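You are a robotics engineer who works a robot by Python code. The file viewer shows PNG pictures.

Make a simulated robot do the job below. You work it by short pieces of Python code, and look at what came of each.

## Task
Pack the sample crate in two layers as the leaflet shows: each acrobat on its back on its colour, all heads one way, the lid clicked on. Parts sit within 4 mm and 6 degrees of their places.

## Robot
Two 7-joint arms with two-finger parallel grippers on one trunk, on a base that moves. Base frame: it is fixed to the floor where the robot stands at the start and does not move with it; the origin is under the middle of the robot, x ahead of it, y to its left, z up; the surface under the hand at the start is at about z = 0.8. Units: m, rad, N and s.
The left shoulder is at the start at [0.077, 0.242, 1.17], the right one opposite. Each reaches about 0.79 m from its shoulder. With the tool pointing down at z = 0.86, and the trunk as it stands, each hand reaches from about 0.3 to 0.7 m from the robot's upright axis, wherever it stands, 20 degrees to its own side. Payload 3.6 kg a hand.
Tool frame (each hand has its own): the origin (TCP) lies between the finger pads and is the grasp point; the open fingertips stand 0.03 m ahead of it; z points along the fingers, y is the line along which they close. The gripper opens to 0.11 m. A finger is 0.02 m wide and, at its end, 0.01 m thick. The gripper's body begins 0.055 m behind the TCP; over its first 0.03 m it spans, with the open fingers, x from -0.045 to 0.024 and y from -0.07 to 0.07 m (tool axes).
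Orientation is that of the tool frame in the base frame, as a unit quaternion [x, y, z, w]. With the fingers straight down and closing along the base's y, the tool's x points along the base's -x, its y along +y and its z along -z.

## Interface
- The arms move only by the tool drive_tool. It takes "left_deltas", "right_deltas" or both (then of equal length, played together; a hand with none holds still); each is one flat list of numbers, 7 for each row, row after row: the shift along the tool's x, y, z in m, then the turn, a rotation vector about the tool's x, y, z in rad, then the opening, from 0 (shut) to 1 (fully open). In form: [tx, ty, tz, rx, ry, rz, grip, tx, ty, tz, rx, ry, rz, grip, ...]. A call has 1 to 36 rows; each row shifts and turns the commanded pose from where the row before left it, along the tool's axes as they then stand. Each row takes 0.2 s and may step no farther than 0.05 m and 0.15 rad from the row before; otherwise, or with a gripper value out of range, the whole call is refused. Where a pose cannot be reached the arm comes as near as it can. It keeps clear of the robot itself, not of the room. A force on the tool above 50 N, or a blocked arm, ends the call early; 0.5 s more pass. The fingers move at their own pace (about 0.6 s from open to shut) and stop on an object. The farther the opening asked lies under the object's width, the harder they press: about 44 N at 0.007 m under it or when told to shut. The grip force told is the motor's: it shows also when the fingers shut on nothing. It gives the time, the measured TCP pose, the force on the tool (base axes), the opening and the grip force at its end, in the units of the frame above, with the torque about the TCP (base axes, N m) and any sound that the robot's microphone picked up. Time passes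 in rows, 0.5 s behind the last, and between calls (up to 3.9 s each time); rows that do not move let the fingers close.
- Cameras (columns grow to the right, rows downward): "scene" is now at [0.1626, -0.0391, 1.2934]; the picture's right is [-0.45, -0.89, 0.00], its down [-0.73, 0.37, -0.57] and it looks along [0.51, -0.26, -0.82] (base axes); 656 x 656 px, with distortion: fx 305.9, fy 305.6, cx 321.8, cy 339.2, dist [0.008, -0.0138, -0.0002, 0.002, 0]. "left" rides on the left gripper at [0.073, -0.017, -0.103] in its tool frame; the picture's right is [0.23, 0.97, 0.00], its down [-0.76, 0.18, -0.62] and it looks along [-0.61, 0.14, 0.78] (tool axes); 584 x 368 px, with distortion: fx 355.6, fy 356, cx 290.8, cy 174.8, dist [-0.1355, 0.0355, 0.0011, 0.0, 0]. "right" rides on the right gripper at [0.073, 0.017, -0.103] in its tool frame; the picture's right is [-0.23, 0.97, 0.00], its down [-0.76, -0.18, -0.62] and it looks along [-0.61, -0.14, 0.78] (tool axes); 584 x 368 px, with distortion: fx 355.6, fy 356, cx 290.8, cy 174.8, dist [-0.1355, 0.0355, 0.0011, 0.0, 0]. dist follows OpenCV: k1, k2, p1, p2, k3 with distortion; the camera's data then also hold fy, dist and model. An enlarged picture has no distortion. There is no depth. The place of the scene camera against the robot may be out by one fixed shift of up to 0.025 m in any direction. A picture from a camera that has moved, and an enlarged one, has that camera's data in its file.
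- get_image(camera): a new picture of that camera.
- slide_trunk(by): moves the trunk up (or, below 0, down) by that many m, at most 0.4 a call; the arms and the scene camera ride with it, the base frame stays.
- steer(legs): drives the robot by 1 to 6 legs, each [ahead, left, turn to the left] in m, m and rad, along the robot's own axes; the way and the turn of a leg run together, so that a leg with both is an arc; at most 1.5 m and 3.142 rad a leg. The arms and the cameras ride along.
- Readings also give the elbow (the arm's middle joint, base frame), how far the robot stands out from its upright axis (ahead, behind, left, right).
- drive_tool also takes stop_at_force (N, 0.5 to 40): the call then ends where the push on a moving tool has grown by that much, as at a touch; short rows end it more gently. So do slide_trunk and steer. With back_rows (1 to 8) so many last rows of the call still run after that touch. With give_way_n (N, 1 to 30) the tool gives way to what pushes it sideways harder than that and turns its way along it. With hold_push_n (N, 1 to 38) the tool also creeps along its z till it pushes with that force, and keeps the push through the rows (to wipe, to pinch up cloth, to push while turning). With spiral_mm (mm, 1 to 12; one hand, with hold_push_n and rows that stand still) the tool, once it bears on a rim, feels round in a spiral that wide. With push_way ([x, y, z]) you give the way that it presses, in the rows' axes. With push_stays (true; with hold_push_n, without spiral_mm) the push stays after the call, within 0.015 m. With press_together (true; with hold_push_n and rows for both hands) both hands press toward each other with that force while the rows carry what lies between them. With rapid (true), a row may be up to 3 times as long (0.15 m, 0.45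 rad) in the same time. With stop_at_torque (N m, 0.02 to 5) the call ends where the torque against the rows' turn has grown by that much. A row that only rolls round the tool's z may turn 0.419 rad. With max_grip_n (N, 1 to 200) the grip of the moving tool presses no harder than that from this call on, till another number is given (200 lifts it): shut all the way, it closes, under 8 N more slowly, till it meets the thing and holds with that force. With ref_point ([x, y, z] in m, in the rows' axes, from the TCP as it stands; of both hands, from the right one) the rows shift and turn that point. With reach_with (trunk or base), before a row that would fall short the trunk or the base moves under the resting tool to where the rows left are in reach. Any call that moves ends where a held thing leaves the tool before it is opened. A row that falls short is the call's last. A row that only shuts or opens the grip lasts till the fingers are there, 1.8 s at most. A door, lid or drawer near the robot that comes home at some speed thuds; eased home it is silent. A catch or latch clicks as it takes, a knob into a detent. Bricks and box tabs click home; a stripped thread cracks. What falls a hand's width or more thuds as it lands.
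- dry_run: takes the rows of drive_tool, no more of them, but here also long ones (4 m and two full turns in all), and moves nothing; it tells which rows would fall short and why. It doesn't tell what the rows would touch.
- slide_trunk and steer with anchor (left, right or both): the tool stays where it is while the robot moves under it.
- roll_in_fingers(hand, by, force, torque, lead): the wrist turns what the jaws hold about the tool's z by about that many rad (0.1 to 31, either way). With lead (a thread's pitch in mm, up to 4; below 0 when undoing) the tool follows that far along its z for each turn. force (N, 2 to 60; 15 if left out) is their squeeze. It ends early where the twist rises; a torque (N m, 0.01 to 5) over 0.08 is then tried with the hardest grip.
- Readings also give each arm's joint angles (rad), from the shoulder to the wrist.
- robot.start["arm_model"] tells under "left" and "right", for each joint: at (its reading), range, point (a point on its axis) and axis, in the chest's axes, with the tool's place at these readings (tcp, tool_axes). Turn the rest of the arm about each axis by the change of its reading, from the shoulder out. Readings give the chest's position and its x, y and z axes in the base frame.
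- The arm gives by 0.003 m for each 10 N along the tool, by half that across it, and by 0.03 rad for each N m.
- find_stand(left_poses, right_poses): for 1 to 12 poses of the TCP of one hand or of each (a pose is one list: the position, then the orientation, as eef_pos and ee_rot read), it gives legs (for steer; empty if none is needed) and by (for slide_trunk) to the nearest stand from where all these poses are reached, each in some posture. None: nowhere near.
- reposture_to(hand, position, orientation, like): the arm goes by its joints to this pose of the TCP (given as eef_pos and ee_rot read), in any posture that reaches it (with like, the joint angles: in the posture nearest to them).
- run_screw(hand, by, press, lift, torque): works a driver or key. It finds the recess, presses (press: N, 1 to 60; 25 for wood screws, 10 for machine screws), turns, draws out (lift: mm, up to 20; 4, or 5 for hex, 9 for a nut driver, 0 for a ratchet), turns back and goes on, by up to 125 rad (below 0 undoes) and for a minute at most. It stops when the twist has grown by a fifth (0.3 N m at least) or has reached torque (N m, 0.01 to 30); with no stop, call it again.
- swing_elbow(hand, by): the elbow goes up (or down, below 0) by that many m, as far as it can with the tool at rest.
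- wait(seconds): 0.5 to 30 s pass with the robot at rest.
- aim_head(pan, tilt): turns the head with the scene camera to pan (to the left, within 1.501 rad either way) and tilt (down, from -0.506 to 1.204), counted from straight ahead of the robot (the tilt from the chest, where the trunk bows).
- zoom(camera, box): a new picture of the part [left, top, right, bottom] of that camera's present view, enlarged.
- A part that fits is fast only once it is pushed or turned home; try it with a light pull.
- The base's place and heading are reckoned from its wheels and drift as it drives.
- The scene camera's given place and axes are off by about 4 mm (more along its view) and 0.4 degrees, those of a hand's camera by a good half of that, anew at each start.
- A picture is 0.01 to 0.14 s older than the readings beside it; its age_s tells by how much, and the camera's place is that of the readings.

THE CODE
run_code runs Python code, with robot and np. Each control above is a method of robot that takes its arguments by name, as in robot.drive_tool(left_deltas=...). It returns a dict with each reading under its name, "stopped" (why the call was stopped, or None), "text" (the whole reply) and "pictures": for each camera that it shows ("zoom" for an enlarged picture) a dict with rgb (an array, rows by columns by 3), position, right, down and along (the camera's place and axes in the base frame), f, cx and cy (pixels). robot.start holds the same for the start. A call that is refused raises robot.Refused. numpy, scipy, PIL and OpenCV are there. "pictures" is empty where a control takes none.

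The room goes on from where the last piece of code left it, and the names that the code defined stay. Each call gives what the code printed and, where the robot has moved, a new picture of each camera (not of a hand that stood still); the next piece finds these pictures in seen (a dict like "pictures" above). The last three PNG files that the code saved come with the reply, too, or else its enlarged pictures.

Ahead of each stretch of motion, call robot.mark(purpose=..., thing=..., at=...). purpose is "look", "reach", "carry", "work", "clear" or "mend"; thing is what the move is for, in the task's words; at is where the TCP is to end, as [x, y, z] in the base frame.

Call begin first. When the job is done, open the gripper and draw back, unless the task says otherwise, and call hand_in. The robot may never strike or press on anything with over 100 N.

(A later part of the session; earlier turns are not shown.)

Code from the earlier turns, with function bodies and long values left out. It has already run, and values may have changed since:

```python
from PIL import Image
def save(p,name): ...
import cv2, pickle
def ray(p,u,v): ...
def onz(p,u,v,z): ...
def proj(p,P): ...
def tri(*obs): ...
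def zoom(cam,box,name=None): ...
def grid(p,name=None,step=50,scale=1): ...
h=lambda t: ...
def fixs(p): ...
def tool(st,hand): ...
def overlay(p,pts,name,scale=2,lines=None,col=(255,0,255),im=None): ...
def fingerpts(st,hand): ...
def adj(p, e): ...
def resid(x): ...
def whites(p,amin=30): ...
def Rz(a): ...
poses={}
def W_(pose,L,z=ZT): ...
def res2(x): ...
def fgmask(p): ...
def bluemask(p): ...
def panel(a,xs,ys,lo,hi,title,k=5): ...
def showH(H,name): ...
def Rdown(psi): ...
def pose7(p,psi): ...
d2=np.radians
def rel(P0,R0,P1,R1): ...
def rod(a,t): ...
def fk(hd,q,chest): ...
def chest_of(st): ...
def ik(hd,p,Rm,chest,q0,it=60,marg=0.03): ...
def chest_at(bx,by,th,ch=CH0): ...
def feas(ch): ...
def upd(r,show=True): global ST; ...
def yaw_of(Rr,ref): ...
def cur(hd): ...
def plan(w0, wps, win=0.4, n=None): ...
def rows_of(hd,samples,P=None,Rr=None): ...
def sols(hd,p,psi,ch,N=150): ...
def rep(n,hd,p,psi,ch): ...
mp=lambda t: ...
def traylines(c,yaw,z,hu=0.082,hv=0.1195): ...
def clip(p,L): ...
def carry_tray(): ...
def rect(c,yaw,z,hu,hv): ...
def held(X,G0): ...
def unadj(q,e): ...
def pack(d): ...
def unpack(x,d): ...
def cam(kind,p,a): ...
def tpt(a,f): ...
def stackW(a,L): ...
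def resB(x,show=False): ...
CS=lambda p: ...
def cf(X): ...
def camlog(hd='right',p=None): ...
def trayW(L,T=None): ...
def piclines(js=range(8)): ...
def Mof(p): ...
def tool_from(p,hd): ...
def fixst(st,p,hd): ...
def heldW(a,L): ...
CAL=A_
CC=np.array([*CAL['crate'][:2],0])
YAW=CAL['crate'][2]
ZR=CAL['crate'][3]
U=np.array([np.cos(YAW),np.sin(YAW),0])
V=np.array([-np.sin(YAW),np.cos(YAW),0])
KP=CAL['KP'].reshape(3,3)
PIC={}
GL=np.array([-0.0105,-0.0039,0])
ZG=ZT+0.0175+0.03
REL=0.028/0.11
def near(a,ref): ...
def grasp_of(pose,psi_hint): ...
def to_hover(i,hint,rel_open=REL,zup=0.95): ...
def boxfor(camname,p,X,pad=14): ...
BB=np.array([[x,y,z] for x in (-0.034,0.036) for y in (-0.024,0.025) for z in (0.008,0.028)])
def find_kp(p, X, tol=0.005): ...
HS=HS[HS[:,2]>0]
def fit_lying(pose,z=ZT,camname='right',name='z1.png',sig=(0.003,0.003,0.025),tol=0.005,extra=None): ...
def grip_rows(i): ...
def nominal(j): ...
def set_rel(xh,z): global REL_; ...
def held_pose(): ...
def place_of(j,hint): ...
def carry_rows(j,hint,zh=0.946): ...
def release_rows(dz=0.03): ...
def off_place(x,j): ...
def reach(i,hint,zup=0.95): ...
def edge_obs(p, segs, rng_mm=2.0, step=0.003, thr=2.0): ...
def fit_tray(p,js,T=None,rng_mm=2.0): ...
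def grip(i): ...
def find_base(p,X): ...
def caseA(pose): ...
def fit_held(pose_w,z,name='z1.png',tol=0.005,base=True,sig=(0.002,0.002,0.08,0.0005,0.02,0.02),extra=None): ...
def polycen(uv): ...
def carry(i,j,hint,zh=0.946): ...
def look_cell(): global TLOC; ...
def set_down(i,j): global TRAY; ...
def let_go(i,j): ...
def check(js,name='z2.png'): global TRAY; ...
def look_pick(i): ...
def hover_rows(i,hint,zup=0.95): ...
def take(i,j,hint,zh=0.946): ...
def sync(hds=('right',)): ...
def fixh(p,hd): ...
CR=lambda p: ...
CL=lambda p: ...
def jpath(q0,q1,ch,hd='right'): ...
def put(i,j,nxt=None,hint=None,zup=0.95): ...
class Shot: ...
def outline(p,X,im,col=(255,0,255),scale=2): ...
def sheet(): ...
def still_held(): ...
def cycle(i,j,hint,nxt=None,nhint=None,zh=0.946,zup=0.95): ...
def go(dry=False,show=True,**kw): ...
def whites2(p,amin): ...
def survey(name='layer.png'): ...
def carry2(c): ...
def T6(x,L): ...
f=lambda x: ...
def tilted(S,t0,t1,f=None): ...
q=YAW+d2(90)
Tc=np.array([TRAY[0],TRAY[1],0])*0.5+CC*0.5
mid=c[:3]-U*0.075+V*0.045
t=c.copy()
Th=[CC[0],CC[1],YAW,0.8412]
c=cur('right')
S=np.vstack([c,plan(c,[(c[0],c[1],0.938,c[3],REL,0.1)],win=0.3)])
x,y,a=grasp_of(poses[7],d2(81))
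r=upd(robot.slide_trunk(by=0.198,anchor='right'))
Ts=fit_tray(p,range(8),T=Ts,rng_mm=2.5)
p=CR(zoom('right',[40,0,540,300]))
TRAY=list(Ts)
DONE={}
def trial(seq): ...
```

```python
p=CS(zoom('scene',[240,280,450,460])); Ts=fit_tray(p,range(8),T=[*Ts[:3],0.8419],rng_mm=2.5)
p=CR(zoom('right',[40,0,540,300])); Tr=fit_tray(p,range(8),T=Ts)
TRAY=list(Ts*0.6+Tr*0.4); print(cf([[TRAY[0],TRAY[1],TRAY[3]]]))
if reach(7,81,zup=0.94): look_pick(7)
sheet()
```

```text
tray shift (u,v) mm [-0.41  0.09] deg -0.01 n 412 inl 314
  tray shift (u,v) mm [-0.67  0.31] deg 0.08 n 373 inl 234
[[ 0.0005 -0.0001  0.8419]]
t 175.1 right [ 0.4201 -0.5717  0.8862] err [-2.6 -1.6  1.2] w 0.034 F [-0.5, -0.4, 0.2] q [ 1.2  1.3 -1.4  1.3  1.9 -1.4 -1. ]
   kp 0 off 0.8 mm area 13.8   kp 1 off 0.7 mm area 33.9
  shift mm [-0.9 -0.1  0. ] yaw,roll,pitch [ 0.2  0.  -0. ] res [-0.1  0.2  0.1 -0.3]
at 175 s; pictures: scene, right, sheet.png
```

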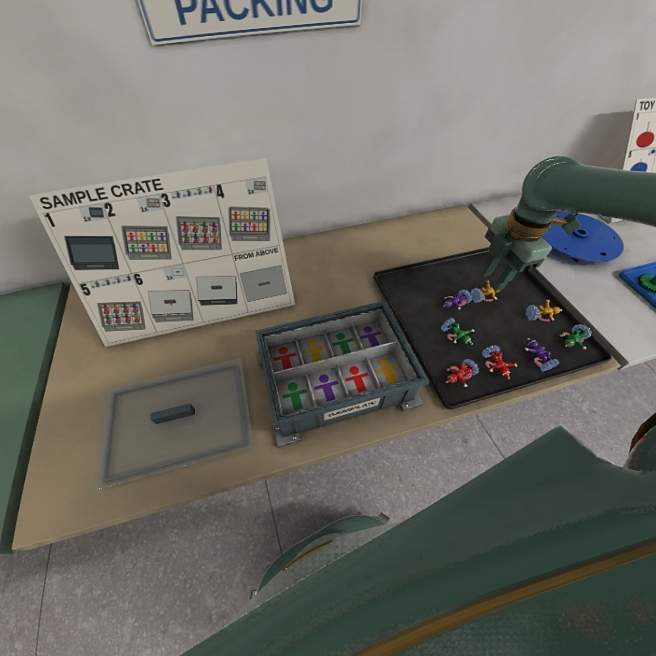

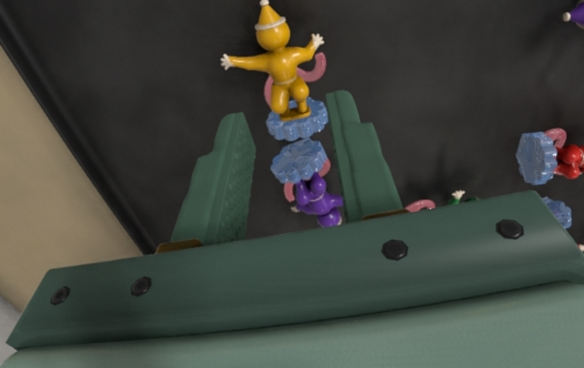

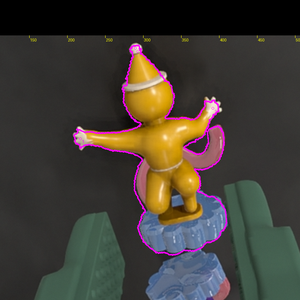

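```python
def whites2(p,amin):
    rgb=cv2.GaussianBlur(p['rgb'],(0,0),0.8).astype(float); mx=rgb.max(2);mn=rgb.min(2); s=(mx-mn)/np.maximum(mx,1); out=[]
    for thr,k_ in ((70,0.06),(45,0.08),(100,0.06)):
        m=((s<0.31)&(s>0.06)&(mx>thr)&(rgb[...,0]-rgb[...,2]>k_*mx)&(rgb[...,1]-rgb[...,2]>0.02*mx)&(rgb[...,0]>=rgb[...,1])).astype(np.uint8)
        m=cv2.morphologyEx(m,cv2.MORPH_OPEN,np.ones((3,3),np.uint8))
        n,lab,stt,cen=cv2.connectedComponentsWithStats(m)
        out.append([(cen[k],stt[k]) for k in range(1,n) if stt[k,4]>=amin])
    return out
def find_kp(p,X,tol=0.005):
    uv=proj(p,X); out={}; Ht,Wd=p['rgb'].shape[:2]; sc=p['f']/((X-p['position'])@np.array(p['along'])); WW=whites2(p,(0.0012*sc.min())**2); txt=''
    for k in range(3):
        for Wt in WW:
            best=None
            for c,s in Wt:
                d=np.linalg.norm(c-uv[k])/sc[k]; area=s[4]/sc[k]**2*1e6; lo,hi=(4.5,14) if k==0 else (13,36)
                if d<tol and lo<area<hi and s[0]>1 and s[1]>1 and s[0]+s[2]<Wd-1 and s[1]+s[3]<Ht-1 and (best is None or d<best[0]): best=(d,c,area)
            if best: out[k]=best[1]; txt+=' kp%d %.1fmm'%(k,best[0]*1000); break
    print(' ',txt,end=''); return out
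look_pick(7)
cycle(7,1,170,15,172,zup=0.945); sheet()
```

```text
kp0 0.1mm kp1 0.1mm kp2 0.5mm  shift mm [-0.3 -0.  -0. ] yaw,roll,pitch [ 0.5  0.  -0. ] res [-0.4 -0.9  0.6  0.2 -0.1  0.9]
t 177.7 right [ 0.4226 -0.57    0.8508] err [1.3 0.3 1.3] w 0.0195 F [0.5, 0.1, 0.2] q [ 1.1  1.3 -1.4  1.3  1.9 -1.4 -1.1]
   kp0 2.0mm kp1 2.0mm kp2 1.8mm  shift mm [1.7 0.7 0.2] yaw,roll,pitch [-0.1  0.  -0.9] res [-0.2 -0.4  0.8 -0.1 -0.5  0.4]
  in hand [-10.4  -3.2 -48.8] -0.1
t 181.4 right [ 0.423  -0.1436  0.9458] err [-2.2  0.5 -0.2] w 0.0195 F [-0.2, -0.1, -0.3] q [ 1.4  0.7 -1.5  2.   1.9 -1.9 -1.1]
   kp0 0.6mm kp1 0.6mm kp2 0.4mm  shift mm [ 0.1  0.5 -0.2] yaw,roll,pitch [-0.1 -0.4 -0.8] res [-0.2 -1.5  0.5  0.9 -0.2  0.9]
  tray shift (u,v) mm [ 0.09 -0.2 ] deg 0.0 n 402 inl 258
  correction mm [ 2.2 -0.6]
t 182.8 right [ 0.4243 -0.1443  0.8928] err [-0.9 -0.   0.5] w 0.0195 F [-0.5, 0.9, 0.0] q [ 1.2  0.6 -1.5  1.9  1.8 -1.8 -1.1]
  cell 1 off place (u,v) mm [-0.9 -0.3] deg 0.1
t 184.0 right [ 0.4242 -0.1452  0.9222] err [-0.  -0.9 -0.6] w 0.0276 F [0.2, -0.6, -0.8] q [ 1.3  0.7 -1.5  1.9  1.9 -1.9 -1.1]
   kp0 1.3mm kp1 0.7mm kp2 0.5mm  shift mm [-0.7  0.4] turn 0.1 res mm [-0.13 -0.42  0.15  0.17 -0.01  0.31]
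  cell 1 off place (u,v) mm [-1.7 -0.1] deg 0.2
t 187.3 right [ 0.2351 -0.5511  0.8862] err [-1.4  0.4  1.2] w 0.0335 F [0.1, 0.4, -0.6] q [ 1.1  1.9 -1.6  2.   1.8 -1.1 -2.6]
   kp1 1.4mm kp2 1.6mm  shift mm [-1.4  0.2  0.1] yaw,roll,pitch [-0.1 -0.  -0. ] res [ 0.9 -0.2 -0.9  0. ]
  tray shift (u,v) mm [ 0.33 -0.11] deg -0.06 n 433 inl 385
   kp0 1.1mm kp1 0.9mm kp2 0.7mm  shift mm [-0.3  0.7] turn 0.5 res mm [ 0.25  0.29 -0.03 -0.04 -0.22 -0.24]
  cell 1 off place (u,v) mm [-0.4  0.6] deg 0.5
at 187 s; pictures: scene, right, sheet.png
```

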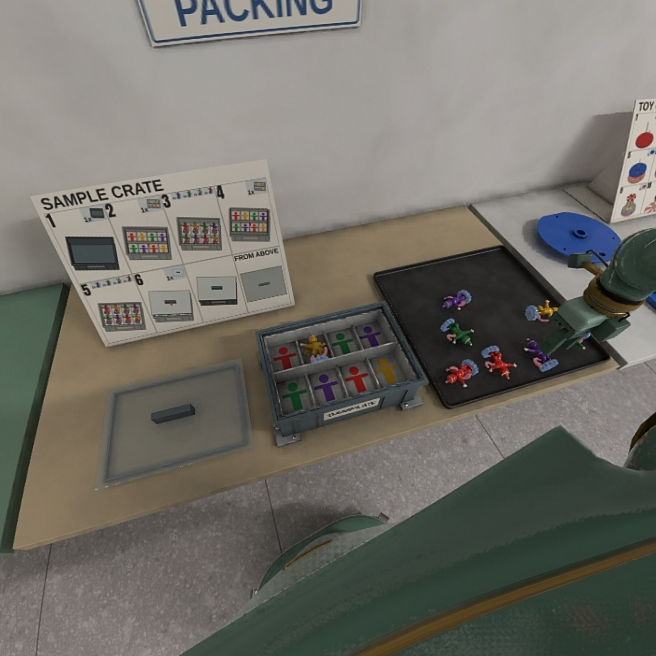

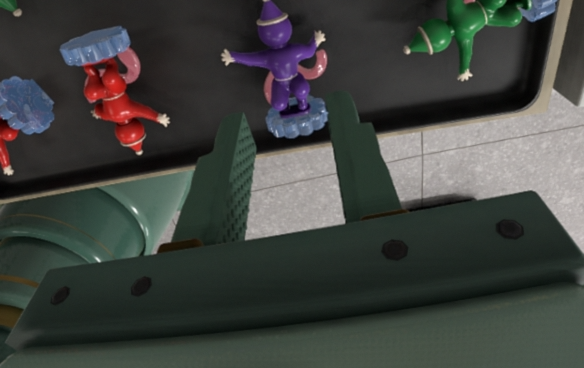

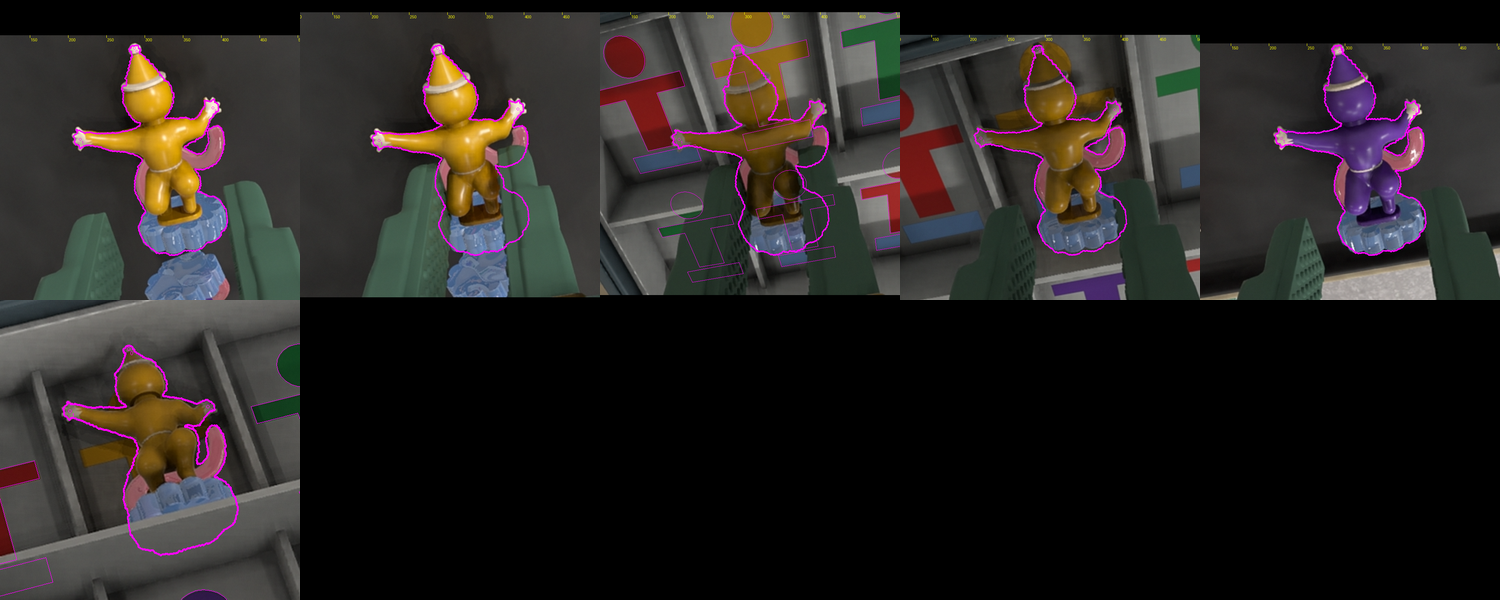

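```python
cycle(15,3,170,10,188,zup=0.945); sheet()
```

```text
t 190.0 right [ 0.2349 -0.5508  0.8493] err [-0.1  0.5 -0.2] w 0.0194 F [-0.6, 0.2, 1.3] q [ 1.1  1.8 -1.7  1.9  1.7 -0.9 -2.6]
   kp0 1.1mm kp1 1.2mm kp2 0.9mm  shift mm [-0.   0.9 -0. ] yaw,roll,pitch [ 0.2  0.3 -1. ] res [-0.5 -0.9  0.7  0.2 -0.2  0.8]
  in hand [-10.9  -3.1 -47.3] -0.1
t 193.1 right [ 0.4052 -0.2601  0.9458] err [ 1.1  0.1 -0.2] w 0.0194 F [-0.9, 0.7, -0.7] q [ 1.3  1.  -1.4  2.1  1.9 -1.9 -1.3]
   kp0 0.8mm kp1 0.4mm kp2 0.3mm  shift mm [-0.3  0.3 -0.3] yaw,roll,pitch [ 0.7 -0.3 -0. ] res [ 0.2 -0.8 -0.5  0.7  0.3  0.3]
  tray shift (u,v) mm [-0.96 -0.31] deg -0.13 n 215 inl 121
  correction mm [-2.  -0.2]
t 194.5 right [ 0.4029 -0.261   0.8912] err [-0.3 -0.7  0.3] w 0.0194 F [-0.3, 0.7, -0.6] q [ 1.2  1.  -1.4  2.   1.7 -1.8 -1.4]
  cell 3 off place (u,v) mm [-0.9 -1. ] deg -0.2
t 195.6 right [ 0.4032 -0.2598  0.9209] err [ 0.3  1.2 -0.3] w 0.0276 F [-0.2, 0.0, 0.6] q [ 1.2  1.  -1.4  2.1  1.8 -1.8 -1.4]
   kp0 2.1mm kp1 1.9mm  shift mm [-0.1  2.4] turn -0.7 res mm [ 0.11 -0.21 -0.1   0.25]
  cell 3 off place (u,v) mm [-1.4  1.3] deg -1.0
t 197.7 right [ 0.3692 -0.4413  0.8859] err [-0.2 -0.8  0.9] w 0.0337 F [-0.1, -0.3, 0.1] q [ 1.   1.4 -1.3  1.9  1.8 -1.4 -2.3]
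   kp0 1.3mm kp2 1.2mm   base area ratio 1.07
  shift mm [-1.2  0.5  0.1] yaw,roll,pitch [-0. -0. -0.] res [-0.7 -0.6  0.8  0.3 -0.1  0.1]
  tray shift (u,v) mm [0.22 0.02] deg -0.04 n 371 inl 317
   kp0 0.6mm kp1 0.5mm  shift mm [-0.1  0.2] turn 0.8 res mm [-0.02  0.07  0.02 -0.06]
  cell 3 off place (u,v) mm [-0.1  0.2] deg 0.8
at 198 s; pictures: scene, right, sheet.png
```

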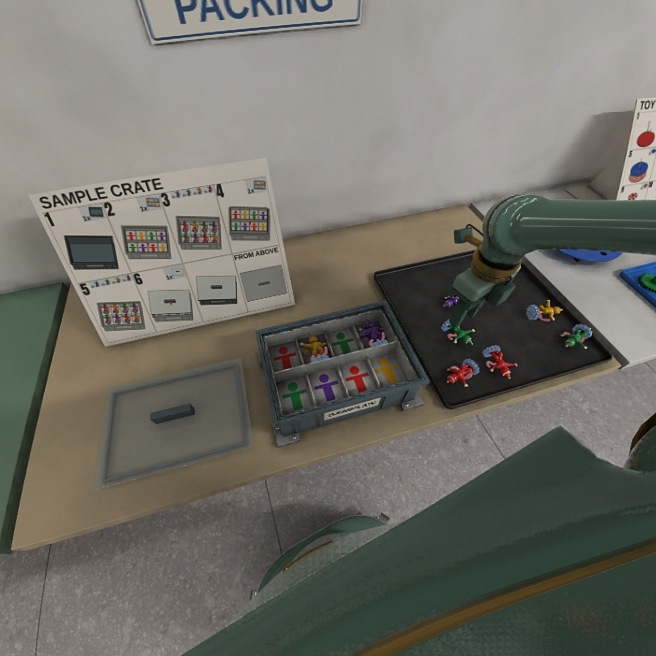

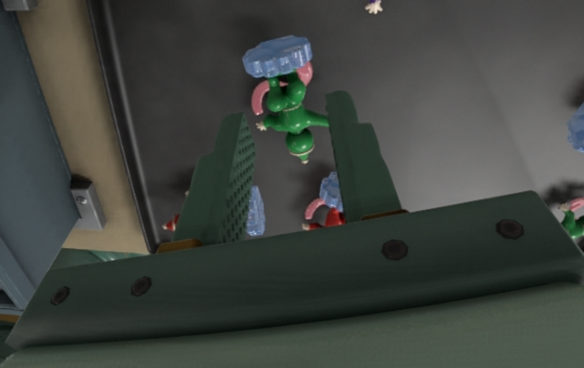

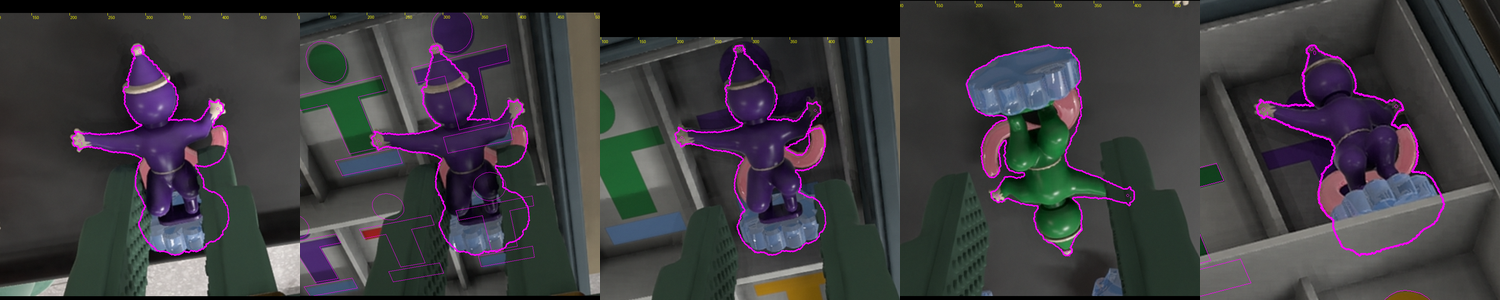

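```python
cycle(10,2,-10,14,-14,zup=0.945); sheet()
```

```text
t 200.3 right [ 0.3681 -0.4404  0.8502] err [-0.1 -0.4  0.7] w 0.0195 F [0.1, 1.0, 1.3] q [ 0.9  1.4 -1.3  1.9  1.7 -1.4 -2.4]
   kp0 0.7mm   base area ratio 1.06
  shift mm [ 0.5 -0.4  0. ] yaw,roll,pitch [ 0.5  0.1 -0.5] res [-0.1 -0.2  0.   0.1]
  in hand [ 10.3   2.9 -48.2] 0.5
t 206.4 right [ 0.415  -0.2012  0.9459] err [-0.   0.7 -0.1] w 0.0195 F [-0.8, 0.2, -0.6] q [ 1.5  0.9 -1.6  2.   1.9 -1.8  1.9]
    shift mm [0. 0. 0.] yaw,roll,pitch [0. 0. 0.] res []
  tray shift (u,v) mm [-0.07 -0.76] deg -0.02 n 130 inl 96
  base cover 0.97
  correction mm [-0.1 -1.2]
t 208.0 right [ 0.4138 -0.2019  0.8913] err [-1.1  0.5 -0.4] w 0.0195 F [-1.1, -0.6, -0.3] q [ 1.3  0.8 -1.6  2.   1.8 -1.7  1.9]
  cell 2 off place (u,v) mm [-1.2 -0.2] deg -0.0
t 209.2 right [ 0.4149 -0.2021  0.9218] err [ 1.1 -0.3  0.5] w 0.0276 F [0.2, -0.1, -1.0] q [ 1.4  0.8 -1.6  2.   1.8 -1.8  1.9]
   kp0 0.9mm kp2 0.6mm  shift mm [ 0.4 -0.6] turn -0.6 res mm [-0.11 -0.18  0.11  0.14]
  cell 2 off place (u,v) mm [-0.8 -0.7] deg -0.7
t 212.4 right [ 0.2774 -0.465   0.8862] err [0.6 1.3 1.2] w 0.0336 F [0.5, 0.3, 0.3] q [ 1.2  1.7 -1.6  2.1  1.6 -1.2  1.1]
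   kp1 0.3mm kp2 0.6mm  shift mm [0.  0.5 0. ] yaw,roll,pitch [ 0.7  0.  -0. ] res [ 0.4 -0.2 -0.4  0.2]
  tray shift (u,v) mm [0.28 0.02] deg -0.03 n 311 inl 269
   kp0 1.3mm kp1 1.2mm kp2 2.0mm  shift mm [-1.4 -0.3] turn -0.7 res mm [ 0.16  0.37  0.12 -0.14 -0.29 -0.2 ]
  cell 2 off place (u,v) mm [-1.4 -0.5] deg -0.7
at 212 s; pictures: scene, right, sheet.png
```

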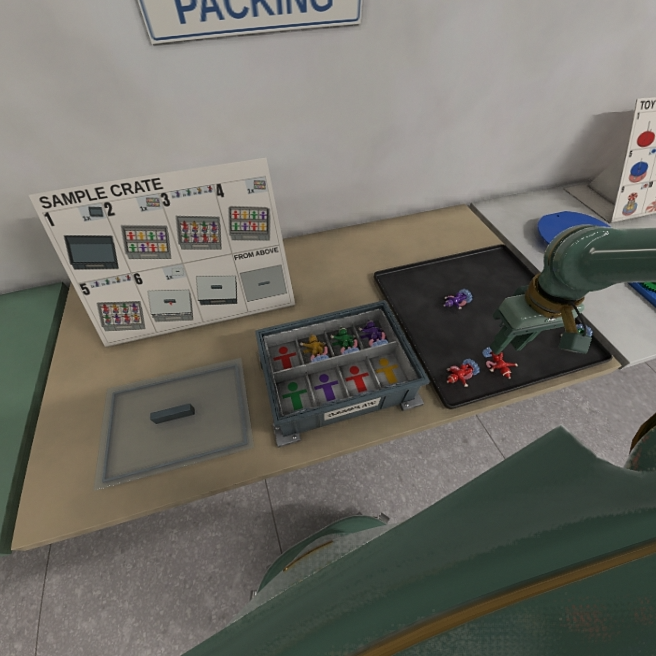

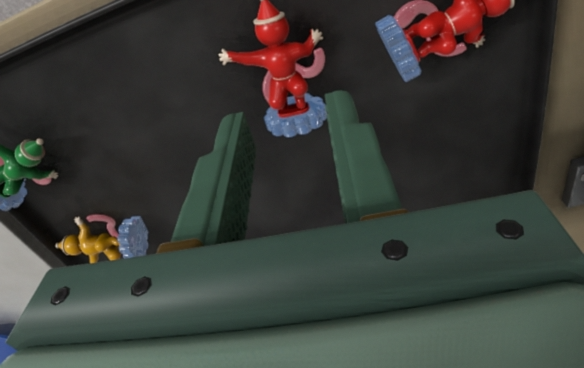

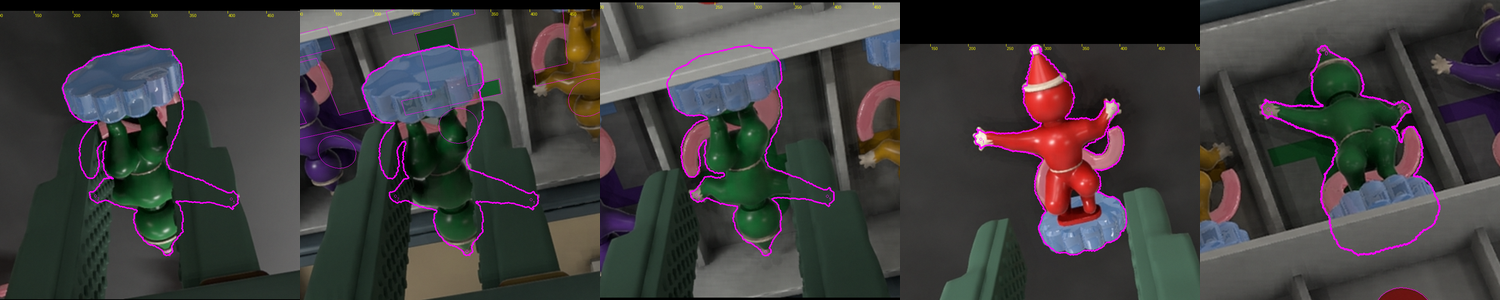

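```python
cycle(14,0,170,13,96,zup=0.945); sheet()
```

```text
t 215.0 right [ 0.2757 -0.4665  0.8486] err [-1.1 -0.8 -0.9] w 0.0197 F [-1.1, 0.3, 0.6] q [ 1.1  1.7 -1.7  2.1  1.6 -1.1  1.1]
   kp0 1.3mm kp1 1.4mm kp2 1.0mm  shift mm [-0.6 -1.2 -0.1] yaw,roll,pitch [-0.2 -1.2 -0.5] res [ 0.4 -1.   0.3  0.8 -0.6  0.3]
  in hand [-10.2  -3.1 -46.6] -0.1
t 221.2 right [ 0.4355 -0.0857  0.9442] err [-0.2  0.3 -1.8] w 0.0197 F [-0.9, 0.3, -0.2] q [ 1.3  0.5 -1.4  1.8  1.9 -2.  -1. ]
   kp0 0.6mm kp1 0.3mm kp2 0.3mm  shift mm [-0.3  0.2 -0.3] yaw,roll,pitch [ 0.1 -1.3 -0.3] res [ 0.5 -1.4 -0.2  1.2 -0.3  0.4]
  tray shift (u,v) mm [-0.42 -0.27] deg -0.07 n 207 inl 113
  correction mm [-0.1 -0.5]
t 222.7 right [ 0.4355 -0.0868  0.8899] err [ 0.  -0.7 -0.4] w 0.0192 F [0.8, -0.4, -0.1] q [ 1.2  0.5 -1.4  1.8  1.8 -1.9 -1.1]
  cell 0 off place (u,v) mm [-0.1 -0.9] deg -0.1
t 224.0 right [ 0.4356 -0.0873  0.9201] err [ 0.1 -0.5  0.2] w 0.0286 F [0.1, 0.7, 0.2] q [ 1.3  0.5 -1.4  1.8  1.9 -2.  -1. ]
   kp0 2.1mm kp1 2.3mm kp2 1.8mm  shift mm [-1.2 -1.7] turn 0.1 res mm [ 0.04 -0.36 -0.23  0.31  0.18  0.16]
  cell 0 off place (u,v) mm [-0.9 -2.7] deg -0.1
t 226.9 right [ 0.2813 -0.3899  0.8848] err [-1.7 -0.  -0.2] w 0.0333 F [0.6, -0.1, 0.0] q [ 1.   1.6 -1.5  2.3  1.5 -1.3 -0.5]
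   kp0 1.3mm kp2 1.2mm   base area ratio 1.08
  shift mm [-1.3 -0.6  0. ] yaw,roll,pitch [-0.5  0.   0. ] res [-0.7 -0.3  0.9  0.7 -0.2 -0.2]
  tray shift (u,v) mm [0.31 0.04] deg -0.01 n 251 inl 211
   kp0 1.4mm kp1 2.6mm kp2 1.8mm  shift mm [-1.1 -1.9] turn 0.8 res mm [ 0.36 -0.06 -0.54  0.28  0.18 -0.25]
  cell 0 off place (u,v) mm [-0.8 -2. ] deg 0.8
at 227 s; pictures: scene, right, sheet.png
```

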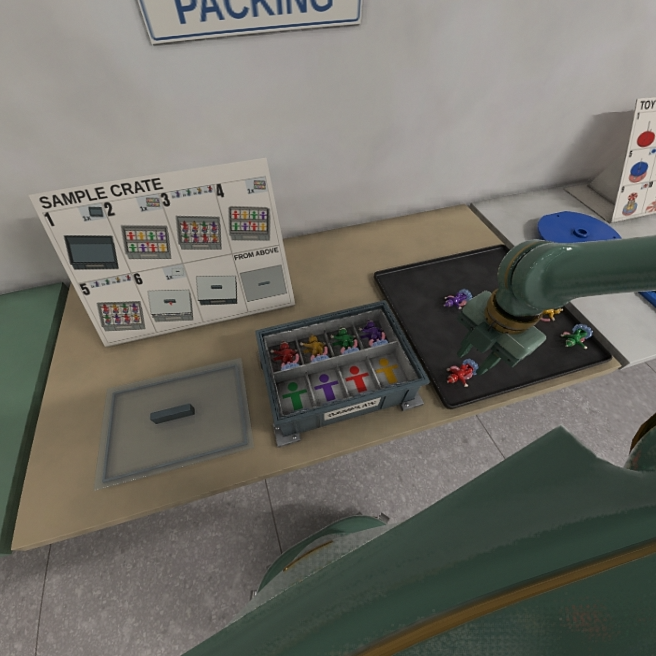

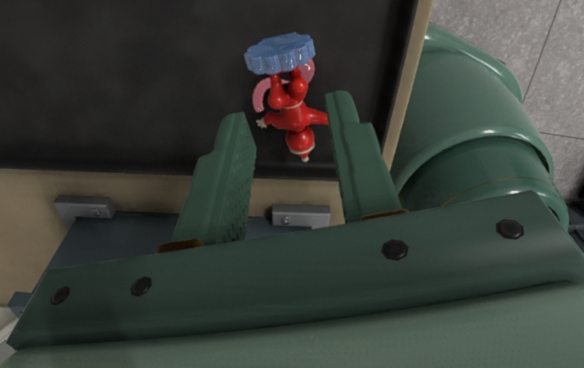

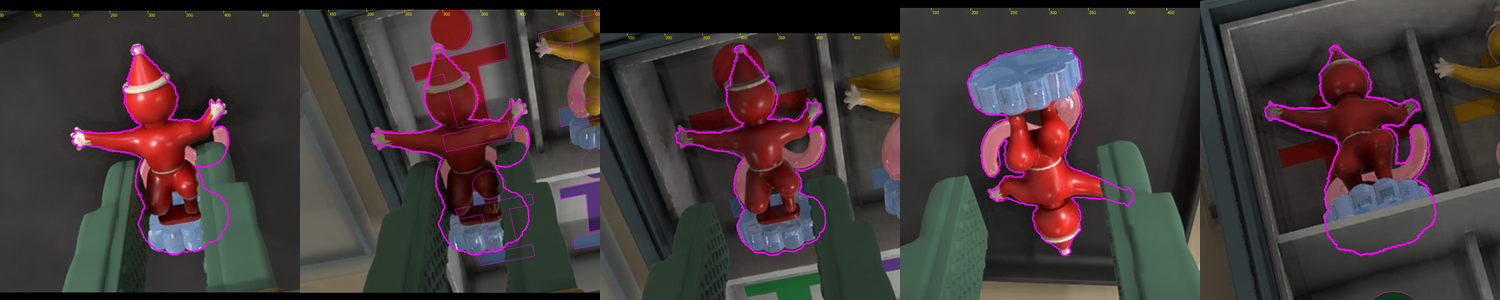

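```python
TRAY=list(np.array(TRAY)+np.r_[U[:2]*0.0002,0,0])
cycle(13,6,-10,16,100,zup=0.945); sheet()
```

```text
t 229.9 right [ 0.282  -0.3894  0.8488] err [ 0.3  1.  -0.7] w 0.0195 F [0.0, 0.0, -0.4] q [ 0.9  1.5 -1.5  2.2  1.4 -1.3 -0.5]
   kp0 1.1mm   base area ratio 1.06
  shift mm [-0.2  0.9  0.1] yaw,roll,pitch [ 0.5  0.  -0.3] res [-0.  -0.2  0.   0. ]
  in hand [ 10.8   3.3 -46.8] 0.5
t 234.1 right [ 0.3359 -0.1868  0.9456] err [ 0.9  1.2 -0.4] w 0.0195 F [0.5, -0.6, -0.1] q [ 1.3  0.9 -1.5  2.3  1.9 -1.9  2.2]
   kp0 3.4mm  shift mm [-2.   0.1 -0.4] yaw,roll,pitch [-0.3 -0.2  2. ] res [0.3 1. ]
  tray shift (u,v) mm [-0.42  0.16] deg -0.01 n 257 inl 176
  base cover 0.96
SLIP?
at 234 s; pictures: scene, right, sheet.png
```

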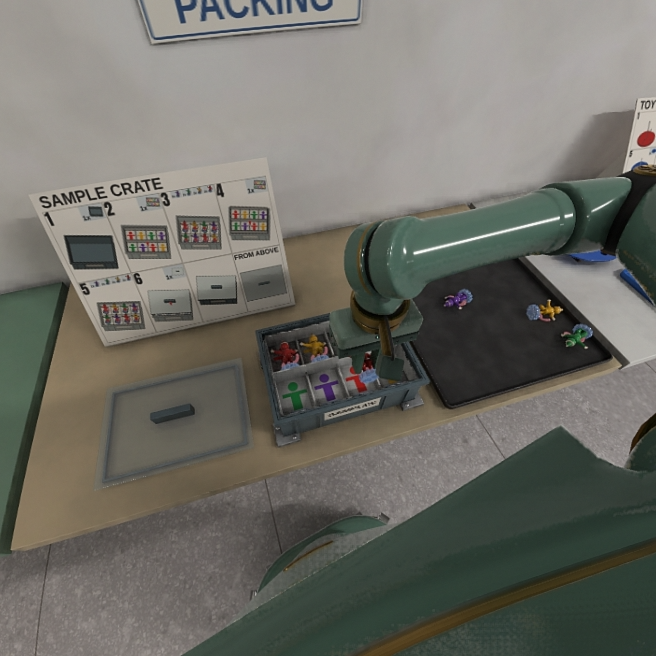

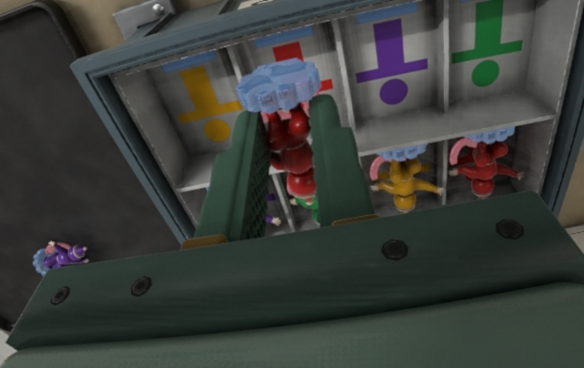

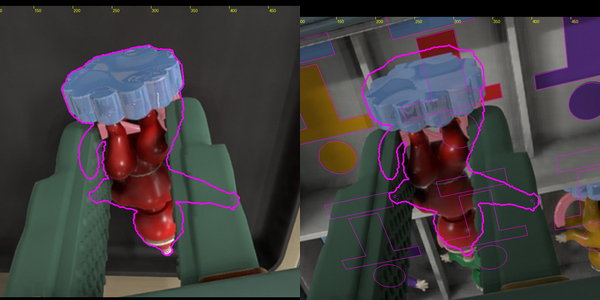

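```python
hp,hz=held_pose(); p=CR(zoom('right',boxfor('right',CR(PIC['right']),W_(hp,BB,hz))))
o=outline(p,W_(hp,HS,hz),overlay(p,W_(hp,KP,hz),None)); o.im.crop((300,40,900,740)).save('z1.png')
```

```text
at 234 s; pictures: z1.png
```

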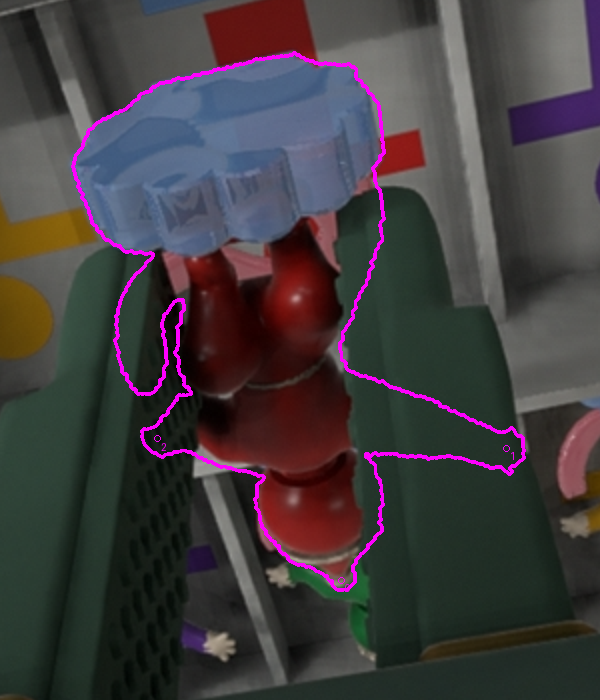

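```python
def look_cell():
    global TLOC
    hp,hz=held_pose(); x=fit_held(hp,hz,base=False,tol=0.002 if caseA(hp) else 0.005,sig=(0.001,0.001,0.02,0.0005,0.02,0.02),extra=clip(CR(PIC['right']),[trayW(l) for l in piclines()]))
    p=CR(zoom('right',[40,0,540,300])); TLOC=fit_tray(p,[j for j in range(8) if j not in DONE]); return x,hz
put(13,6,16,100,zup=0.945); sheet()
```

```text
correction mm [-1.2 -1. ]
t 235.8 right [ 0.3344 -0.1888  0.8905] err [-0.3 -1.   0.1] w 0.0195 F [-0.2, 0.6, -0.6] q [ 1.2  0.9 -1.5  2.3  1.7 -1.8  2.2]
  cell 6 off place (u,v) mm [-0.4 -0.9] deg -0.1
t 237.0 right [ 0.334  -0.1888  0.9194] err [-0.4  0.  -1.1] w 0.0276 F [-0.5, 0.0, -0.2] q [ 1.3  0.9 -1.5  2.3  1.8 -1.9  2.2]
   kp0 0.8mm kp2 0.8mm  shift mm [-0.6  0.7] turn 0.0 res mm [-0.08 -0.07  0.07  0.07]
  cell 6 off place (u,v) mm [-1.2 -0.4] deg -0.1
t 241.1 right [ 0.2431 -0.6581  0.8843] err [ 1.1 -0.5 -0.7] w 0.0335 F [-0.3, -0.5, 0.8] q [ 1.2  1.8 -1.7  1.5  2.  -1.1 -1.8]
   kp0 0.7mm kp2 0.3mm   base area ratio 1.06
  shift mm [-0.5  0.4 -0. ] yaw,roll,pitch [-0.2  0.   0. ] res [-0.7  0.   0.8  1.  -0.1 -0.6]
  tray shift (u,v) mm [ 0.14 -0.03] deg -0.01 n 192 inl 152
   kp0 0.5mm kp1 0.4mm  shift mm [-0.2 -0.3] turn -0.1 res mm [-0.05  0.08  0.04 -0.07]
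  cell 6 off place (u,v) mm [-0.2 -0.4] deg -0.1
at 241 s; pictures: scene, right, sheet.png
```

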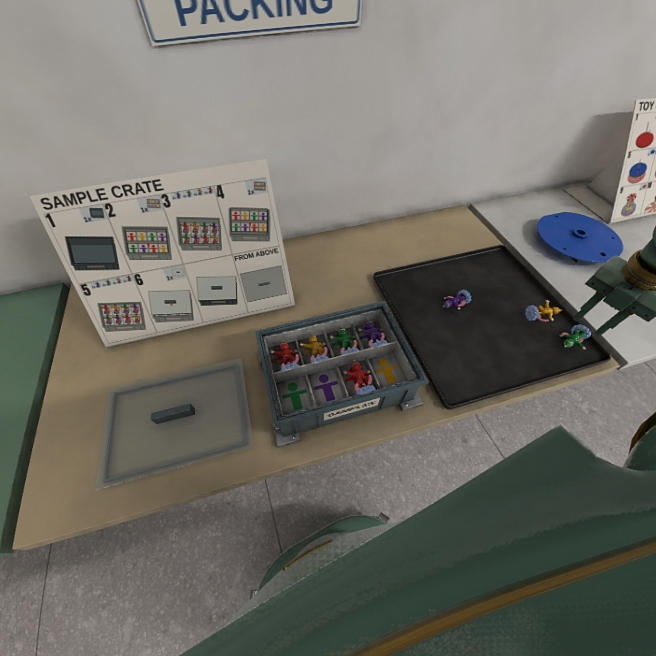

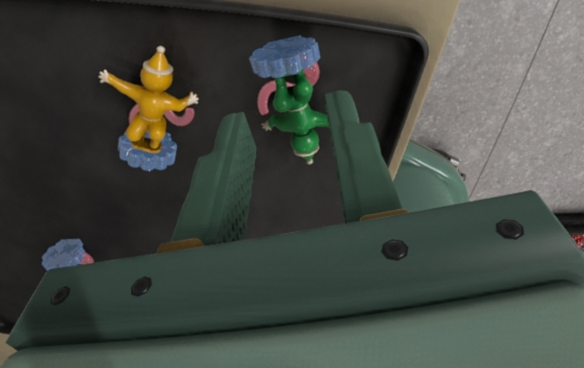

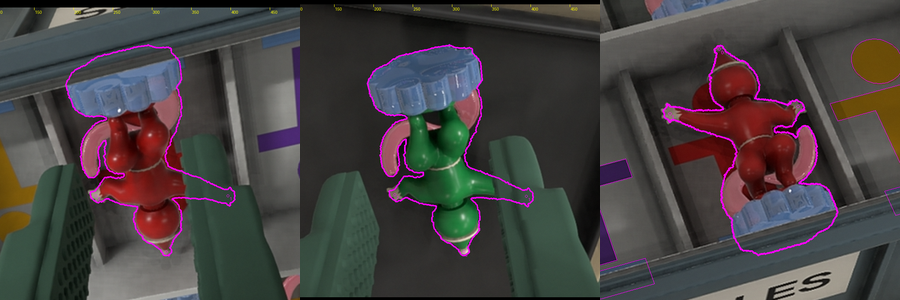

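```python
cycle(16,4,-10,12,67,zup=0.945); sheet()
```

```text
t 243.7 right [ 0.2415 -0.6578  0.8514] err [ 0.1 -0.6  1.9] w 0.0197 F [-0.2, -0.5, 0.4] q [ 1.1  1.7 -1.8  1.5  2.  -1.  -1.8]
   kp0 0.9mm   base area ratio 1.07
  shift mm [-0.4  0.1  0.1] yaw,roll,pitch [ 0.3  0.1 -0.7] res [-0.1 -0.3  0.   0.2]
  in hand [ 11.7   3.1 -49.4] 0.0
t 248.0 right [ 0.3553 -0.0712  0.9452] err [ 0.5  0.4 -0.8] w 0.0197 F [-0.6, 0.8, -0.2] q [ 1.4  0.5 -1.6  2.1  1.9 -2.   2.4]
    shift mm [0. 0. 0.] yaw,roll,pitch [0. 0. 0.] res []
  tray shift (u,v) mm [-0.76  0.6 ] deg -0.18 n 147 inl 83
  base cover 0.97
  correction mm [-0.8  0.2]
t 249.4 right [ 0.3545 -0.0708  0.8939] err [-0.   0.2  0.9] w 0.0197 F [-0.3, 0.1, 0.6] q [ 1.3  0.5 -1.6  2.   1.8 -1.9  2.4]
  cell 4 off place (u,v) mm [-0.4  0.7] deg -0.1
t 250.6 right [ 0.355  -0.0711  0.9241] err [ 0.5 -0.3  0.2] w 0.0276 F [0.3, -0.2, -0.2] q [ 1.3  0.5 -1.6  2.1  1.8 -1.9  2.4]
   kp0 0.8mm kp2 0.4mm  shift mm [ 0.6 -0.2] turn -0.3 res mm [-0.18 -0.23  0.17  0.18]
  cell 4 off place (u,v) mm [0.3 0.6] deg -0.5
t 254.4 right [ 0.3242 -0.643   0.8839] err [ 0.8 -1.2 -1.1] w 0.0338 F [-1.4, -0.4, 0.6] q [ 0.9  1.6 -1.3  1.4  2.  -1.3 -1.1]
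   kp0 0.9mm kp1 1.1mm kp2 1.1mm  shift mm [-0.9  0.7 -0. ] yaw,roll,pitch [ 0.4 -0.  -0. ] res [-0.1 -0.7  0.2  0.3 -0.1  0.5]
  tray shift (u,v) mm [ 0.08 -0.06] deg -0.02 n 128 inl 107
   kp0 1.0mm kp1 0.6mm kp2 1.3mm  shift mm [-0.7  0.8] turn -0.3 res mm [ 0.32  0.09 -0.41  0.16  0.11 -0.27]
  cell 4 off place (u,v) mm [-0.8  0.7] deg -0.3
at 254 s; pictures: scene, right, sheet.png
```

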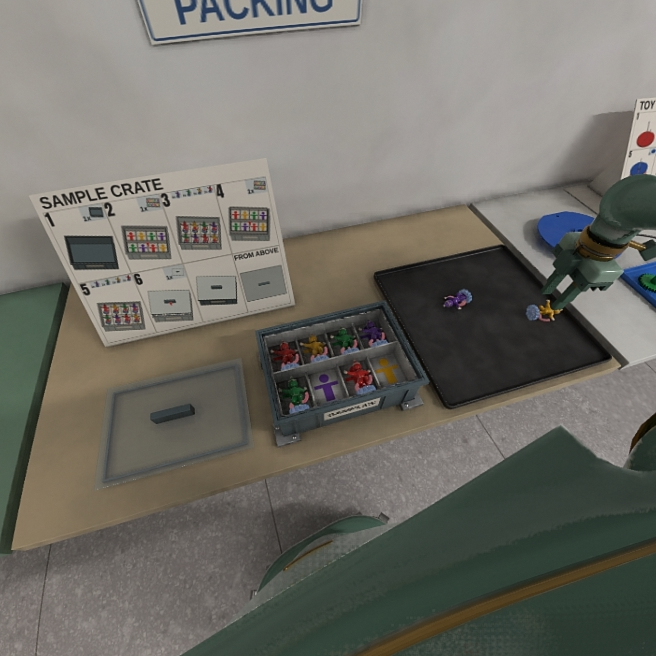

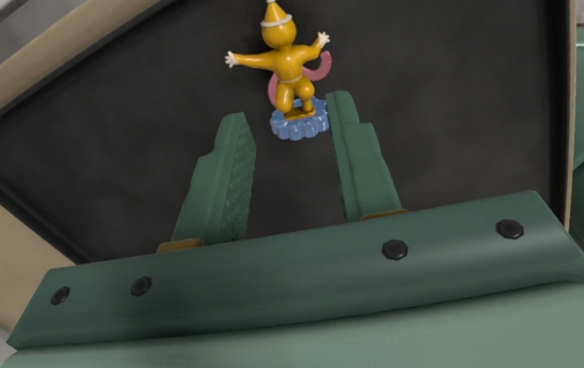

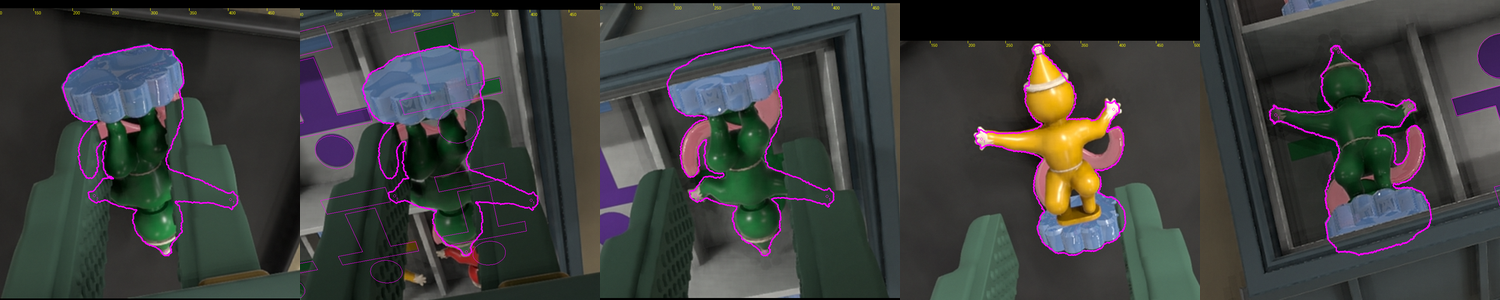

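```python
cycle(12,7,170,6,93,zup=0.945); sheet()
```

```text
t 256.9 right [ 0.322  -0.6406  0.8501] err [-0.4  0.5  0.6] w 0.0196 F [0.3, 0.1, 1.1] q [ 0.9  1.5 -1.4  1.3  2.  -1.2 -1.1]
   kp0 0.3mm kp1 0.4mm kp2 0.4mm  shift mm [-0.1 -0.4  0.1] yaw,roll,pitch [ 0.1 -0.5 -0.7] res [ 0.  -0.5  0.6  0.2 -0.6  0.3]
  in hand [-11.5  -3.4 -48.1] -0.1
t 260.7 right [ 0.3264 -0.2458  0.9452] err [ 2.5  0.5 -0.8] w 0.0196 F [-0.1, 0.4, 0.0] q [ 1.2  1.1 -1.3  2.4  1.9 -1.9 -1.1]
   kp0 0.7mm kp1 0.4mm kp2 0.4mm  shift mm [-0.4  0.1 -0.4] yaw,roll,pitch [ 0.4 -2.  -0.3] res [ 0.8 -1.6 -0.4  1.5 -0.6  0.4]
  tray shift (u,v) mm [-0.82  0.2 ] deg 0.11 n 130 inl 82
  correction mm [-2.9 -0.3]
t 262.1 right [ 0.3235 -0.2461  0.8926] err [ 0.  -0.   0.9] w 0.0196 F [0.6, -0.2, 0.3] q [ 1.   1.1 -1.4  2.3  1.7 -1.8 -1.2]
  cell 7 off place (u,v) mm [-0.4  0.1] deg 0.1
t 263.4 right [ 0.3239 -0.2458  0.9224] err [ 0.4  0.3 -0.2] w 0.0276 F [-1.2, -0.2, 0.5] q [ 1.1  1.1 -1.3  2.4  1.8 -1.9 -1.1]
   kp0 0.2mm kp1 0.6mm  shift mm [0.3 0.2] turn -0.8 res mm [ 0.05 -0.11 -0.05  0.14]
  cell 7 off place (u,v) mm [-0.2  0.3] deg -0.6
t 266.4 right [ 0.4339 -0.5078  0.8845] err [ 0.  -0.7 -0.5] w 0.0336 F [0.3, -0.2, 0.6] q [ 1.   1.3 -1.2  1.5  1.9 -1.5 -1. ]
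   kp0 0.7mm kp2 0.2mm   base area ratio 1.07
  shift mm [-0.6  0.4  0. ] yaw,roll,pitch [-0.4  0.   0. ] res [-0.7 -0.2  0.9  0.7 -0.2 -0.3]
  tray shift (u,v) mm [ 0.06 -0.1 ] deg -0.1 n 64 inl 58
   kp0 0.7mm kp1 0.5mm  shift mm [ 0.6 -0.7] turn 0.6 res mm [ 0.01  0.01 -0.01 -0.  ]
  cell 7 off place (u,v) mm [ 0.7 -0.6] deg 0.6
at 266 s; pictures: scene, right, sheet.png
```

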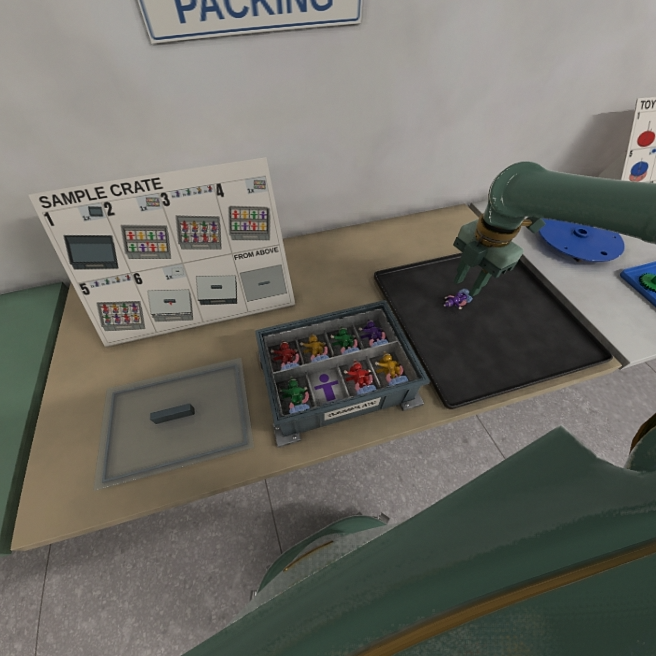

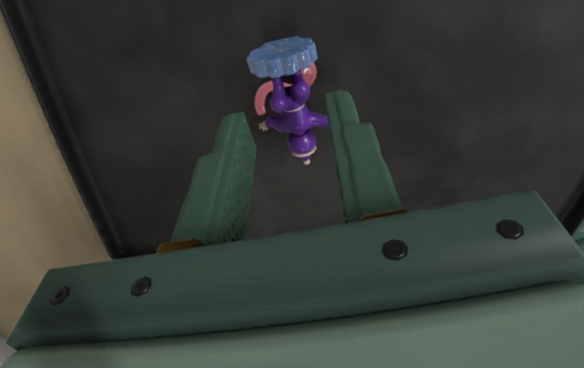

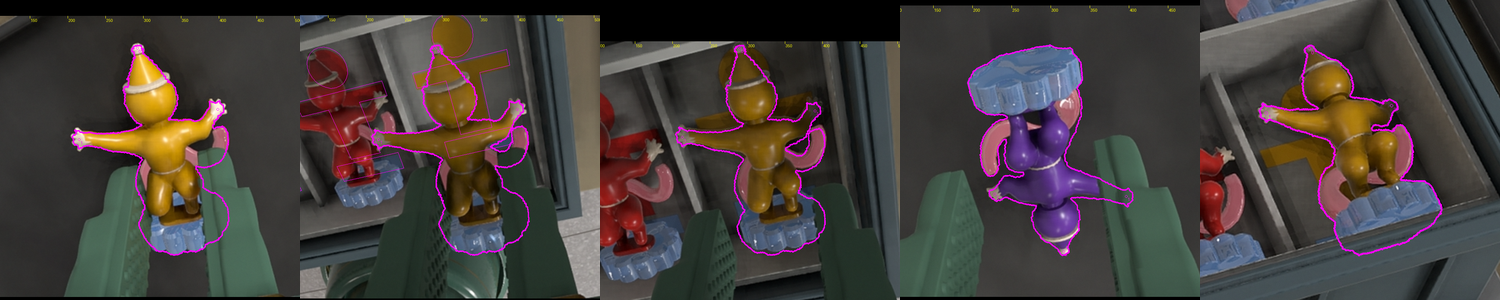

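```python
sync(('left',))
l1=CS(zoom('scene',[90,335,260,505])); l2=CL(zoom('left',[200,0,440,160])); l3=CS(zoom('scene',[120,360,230,470]))
cycle(6,5,-10); sheet()
grid(l1,scale=2).crop((0,150,1312,1200)).save('z1.png'); grid(l2,'z2.png',scale=2)
```

```text
t 269.1 right [ 0.432  -0.5059  0.8503] err [-1.2  0.8  0.8] w 0.0196 F [-0.4, 0.0, 0.7] q [ 1.   1.2 -1.2  1.4  1.8 -1.4 -1. ]
   kp0 2.7mm   base area ratio 1.08
  shift mm [-1.5  1.   0.1] yaw,roll,pitch [ 1.2  0.1 -0.5] res [-0.1 -0.3 -0.   0.1]
  in hand [ 11.1   3.2 -48.3] 1.3
t 273.1 right [ 0.3472 -0.1302  0.9446] err [ 2.2 -0.6 -1.4] w 0.0196 F [0.4, -0.1, -0.8] q [ 1.4  0.7 -1.6  2.2  1.9 -1.9  2.4]
    shift mm [0. 0. 0.] yaw,roll,pitch [0. 0. 0.] res []
  tray shift (u,v) mm [-0.04 -0.51] deg -0.05 n 28 inl 19
  base cover 0.98
  correction mm [-2.2  0.2]
t 274.8 right [ 0.344  -0.1303  0.8918] err [-1.  -0.4 -0.1] w 0.0196 F [-0.1, 0.8, 0.3] q [ 1.3  0.7 -1.6  2.2  1.7 -1.8  2.3]
  cell 5 off place (u,v) mm [-0.9 -1. ] deg -0.3
t 276.1 right [ 0.3434 -0.1287  0.9232] err [-0.6  1.6  1.5] w 0.0283 F [0.4, -0.4, 0.1] q [ 1.4  0.7 -1.6  2.2  1.8 -1.9  2.3]
   kp0 0.1mm kp2 0.7mm  shift mm [-0.3  0.1] turn -0.3 res mm [-0.26 -0.29  0.25  0.24]
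  cell 5 off place (u,v) mm [-1.2 -0.9] deg -0.6
at 276 s; pictures: scene, right, sheet.png, z1.png, z2.png
```

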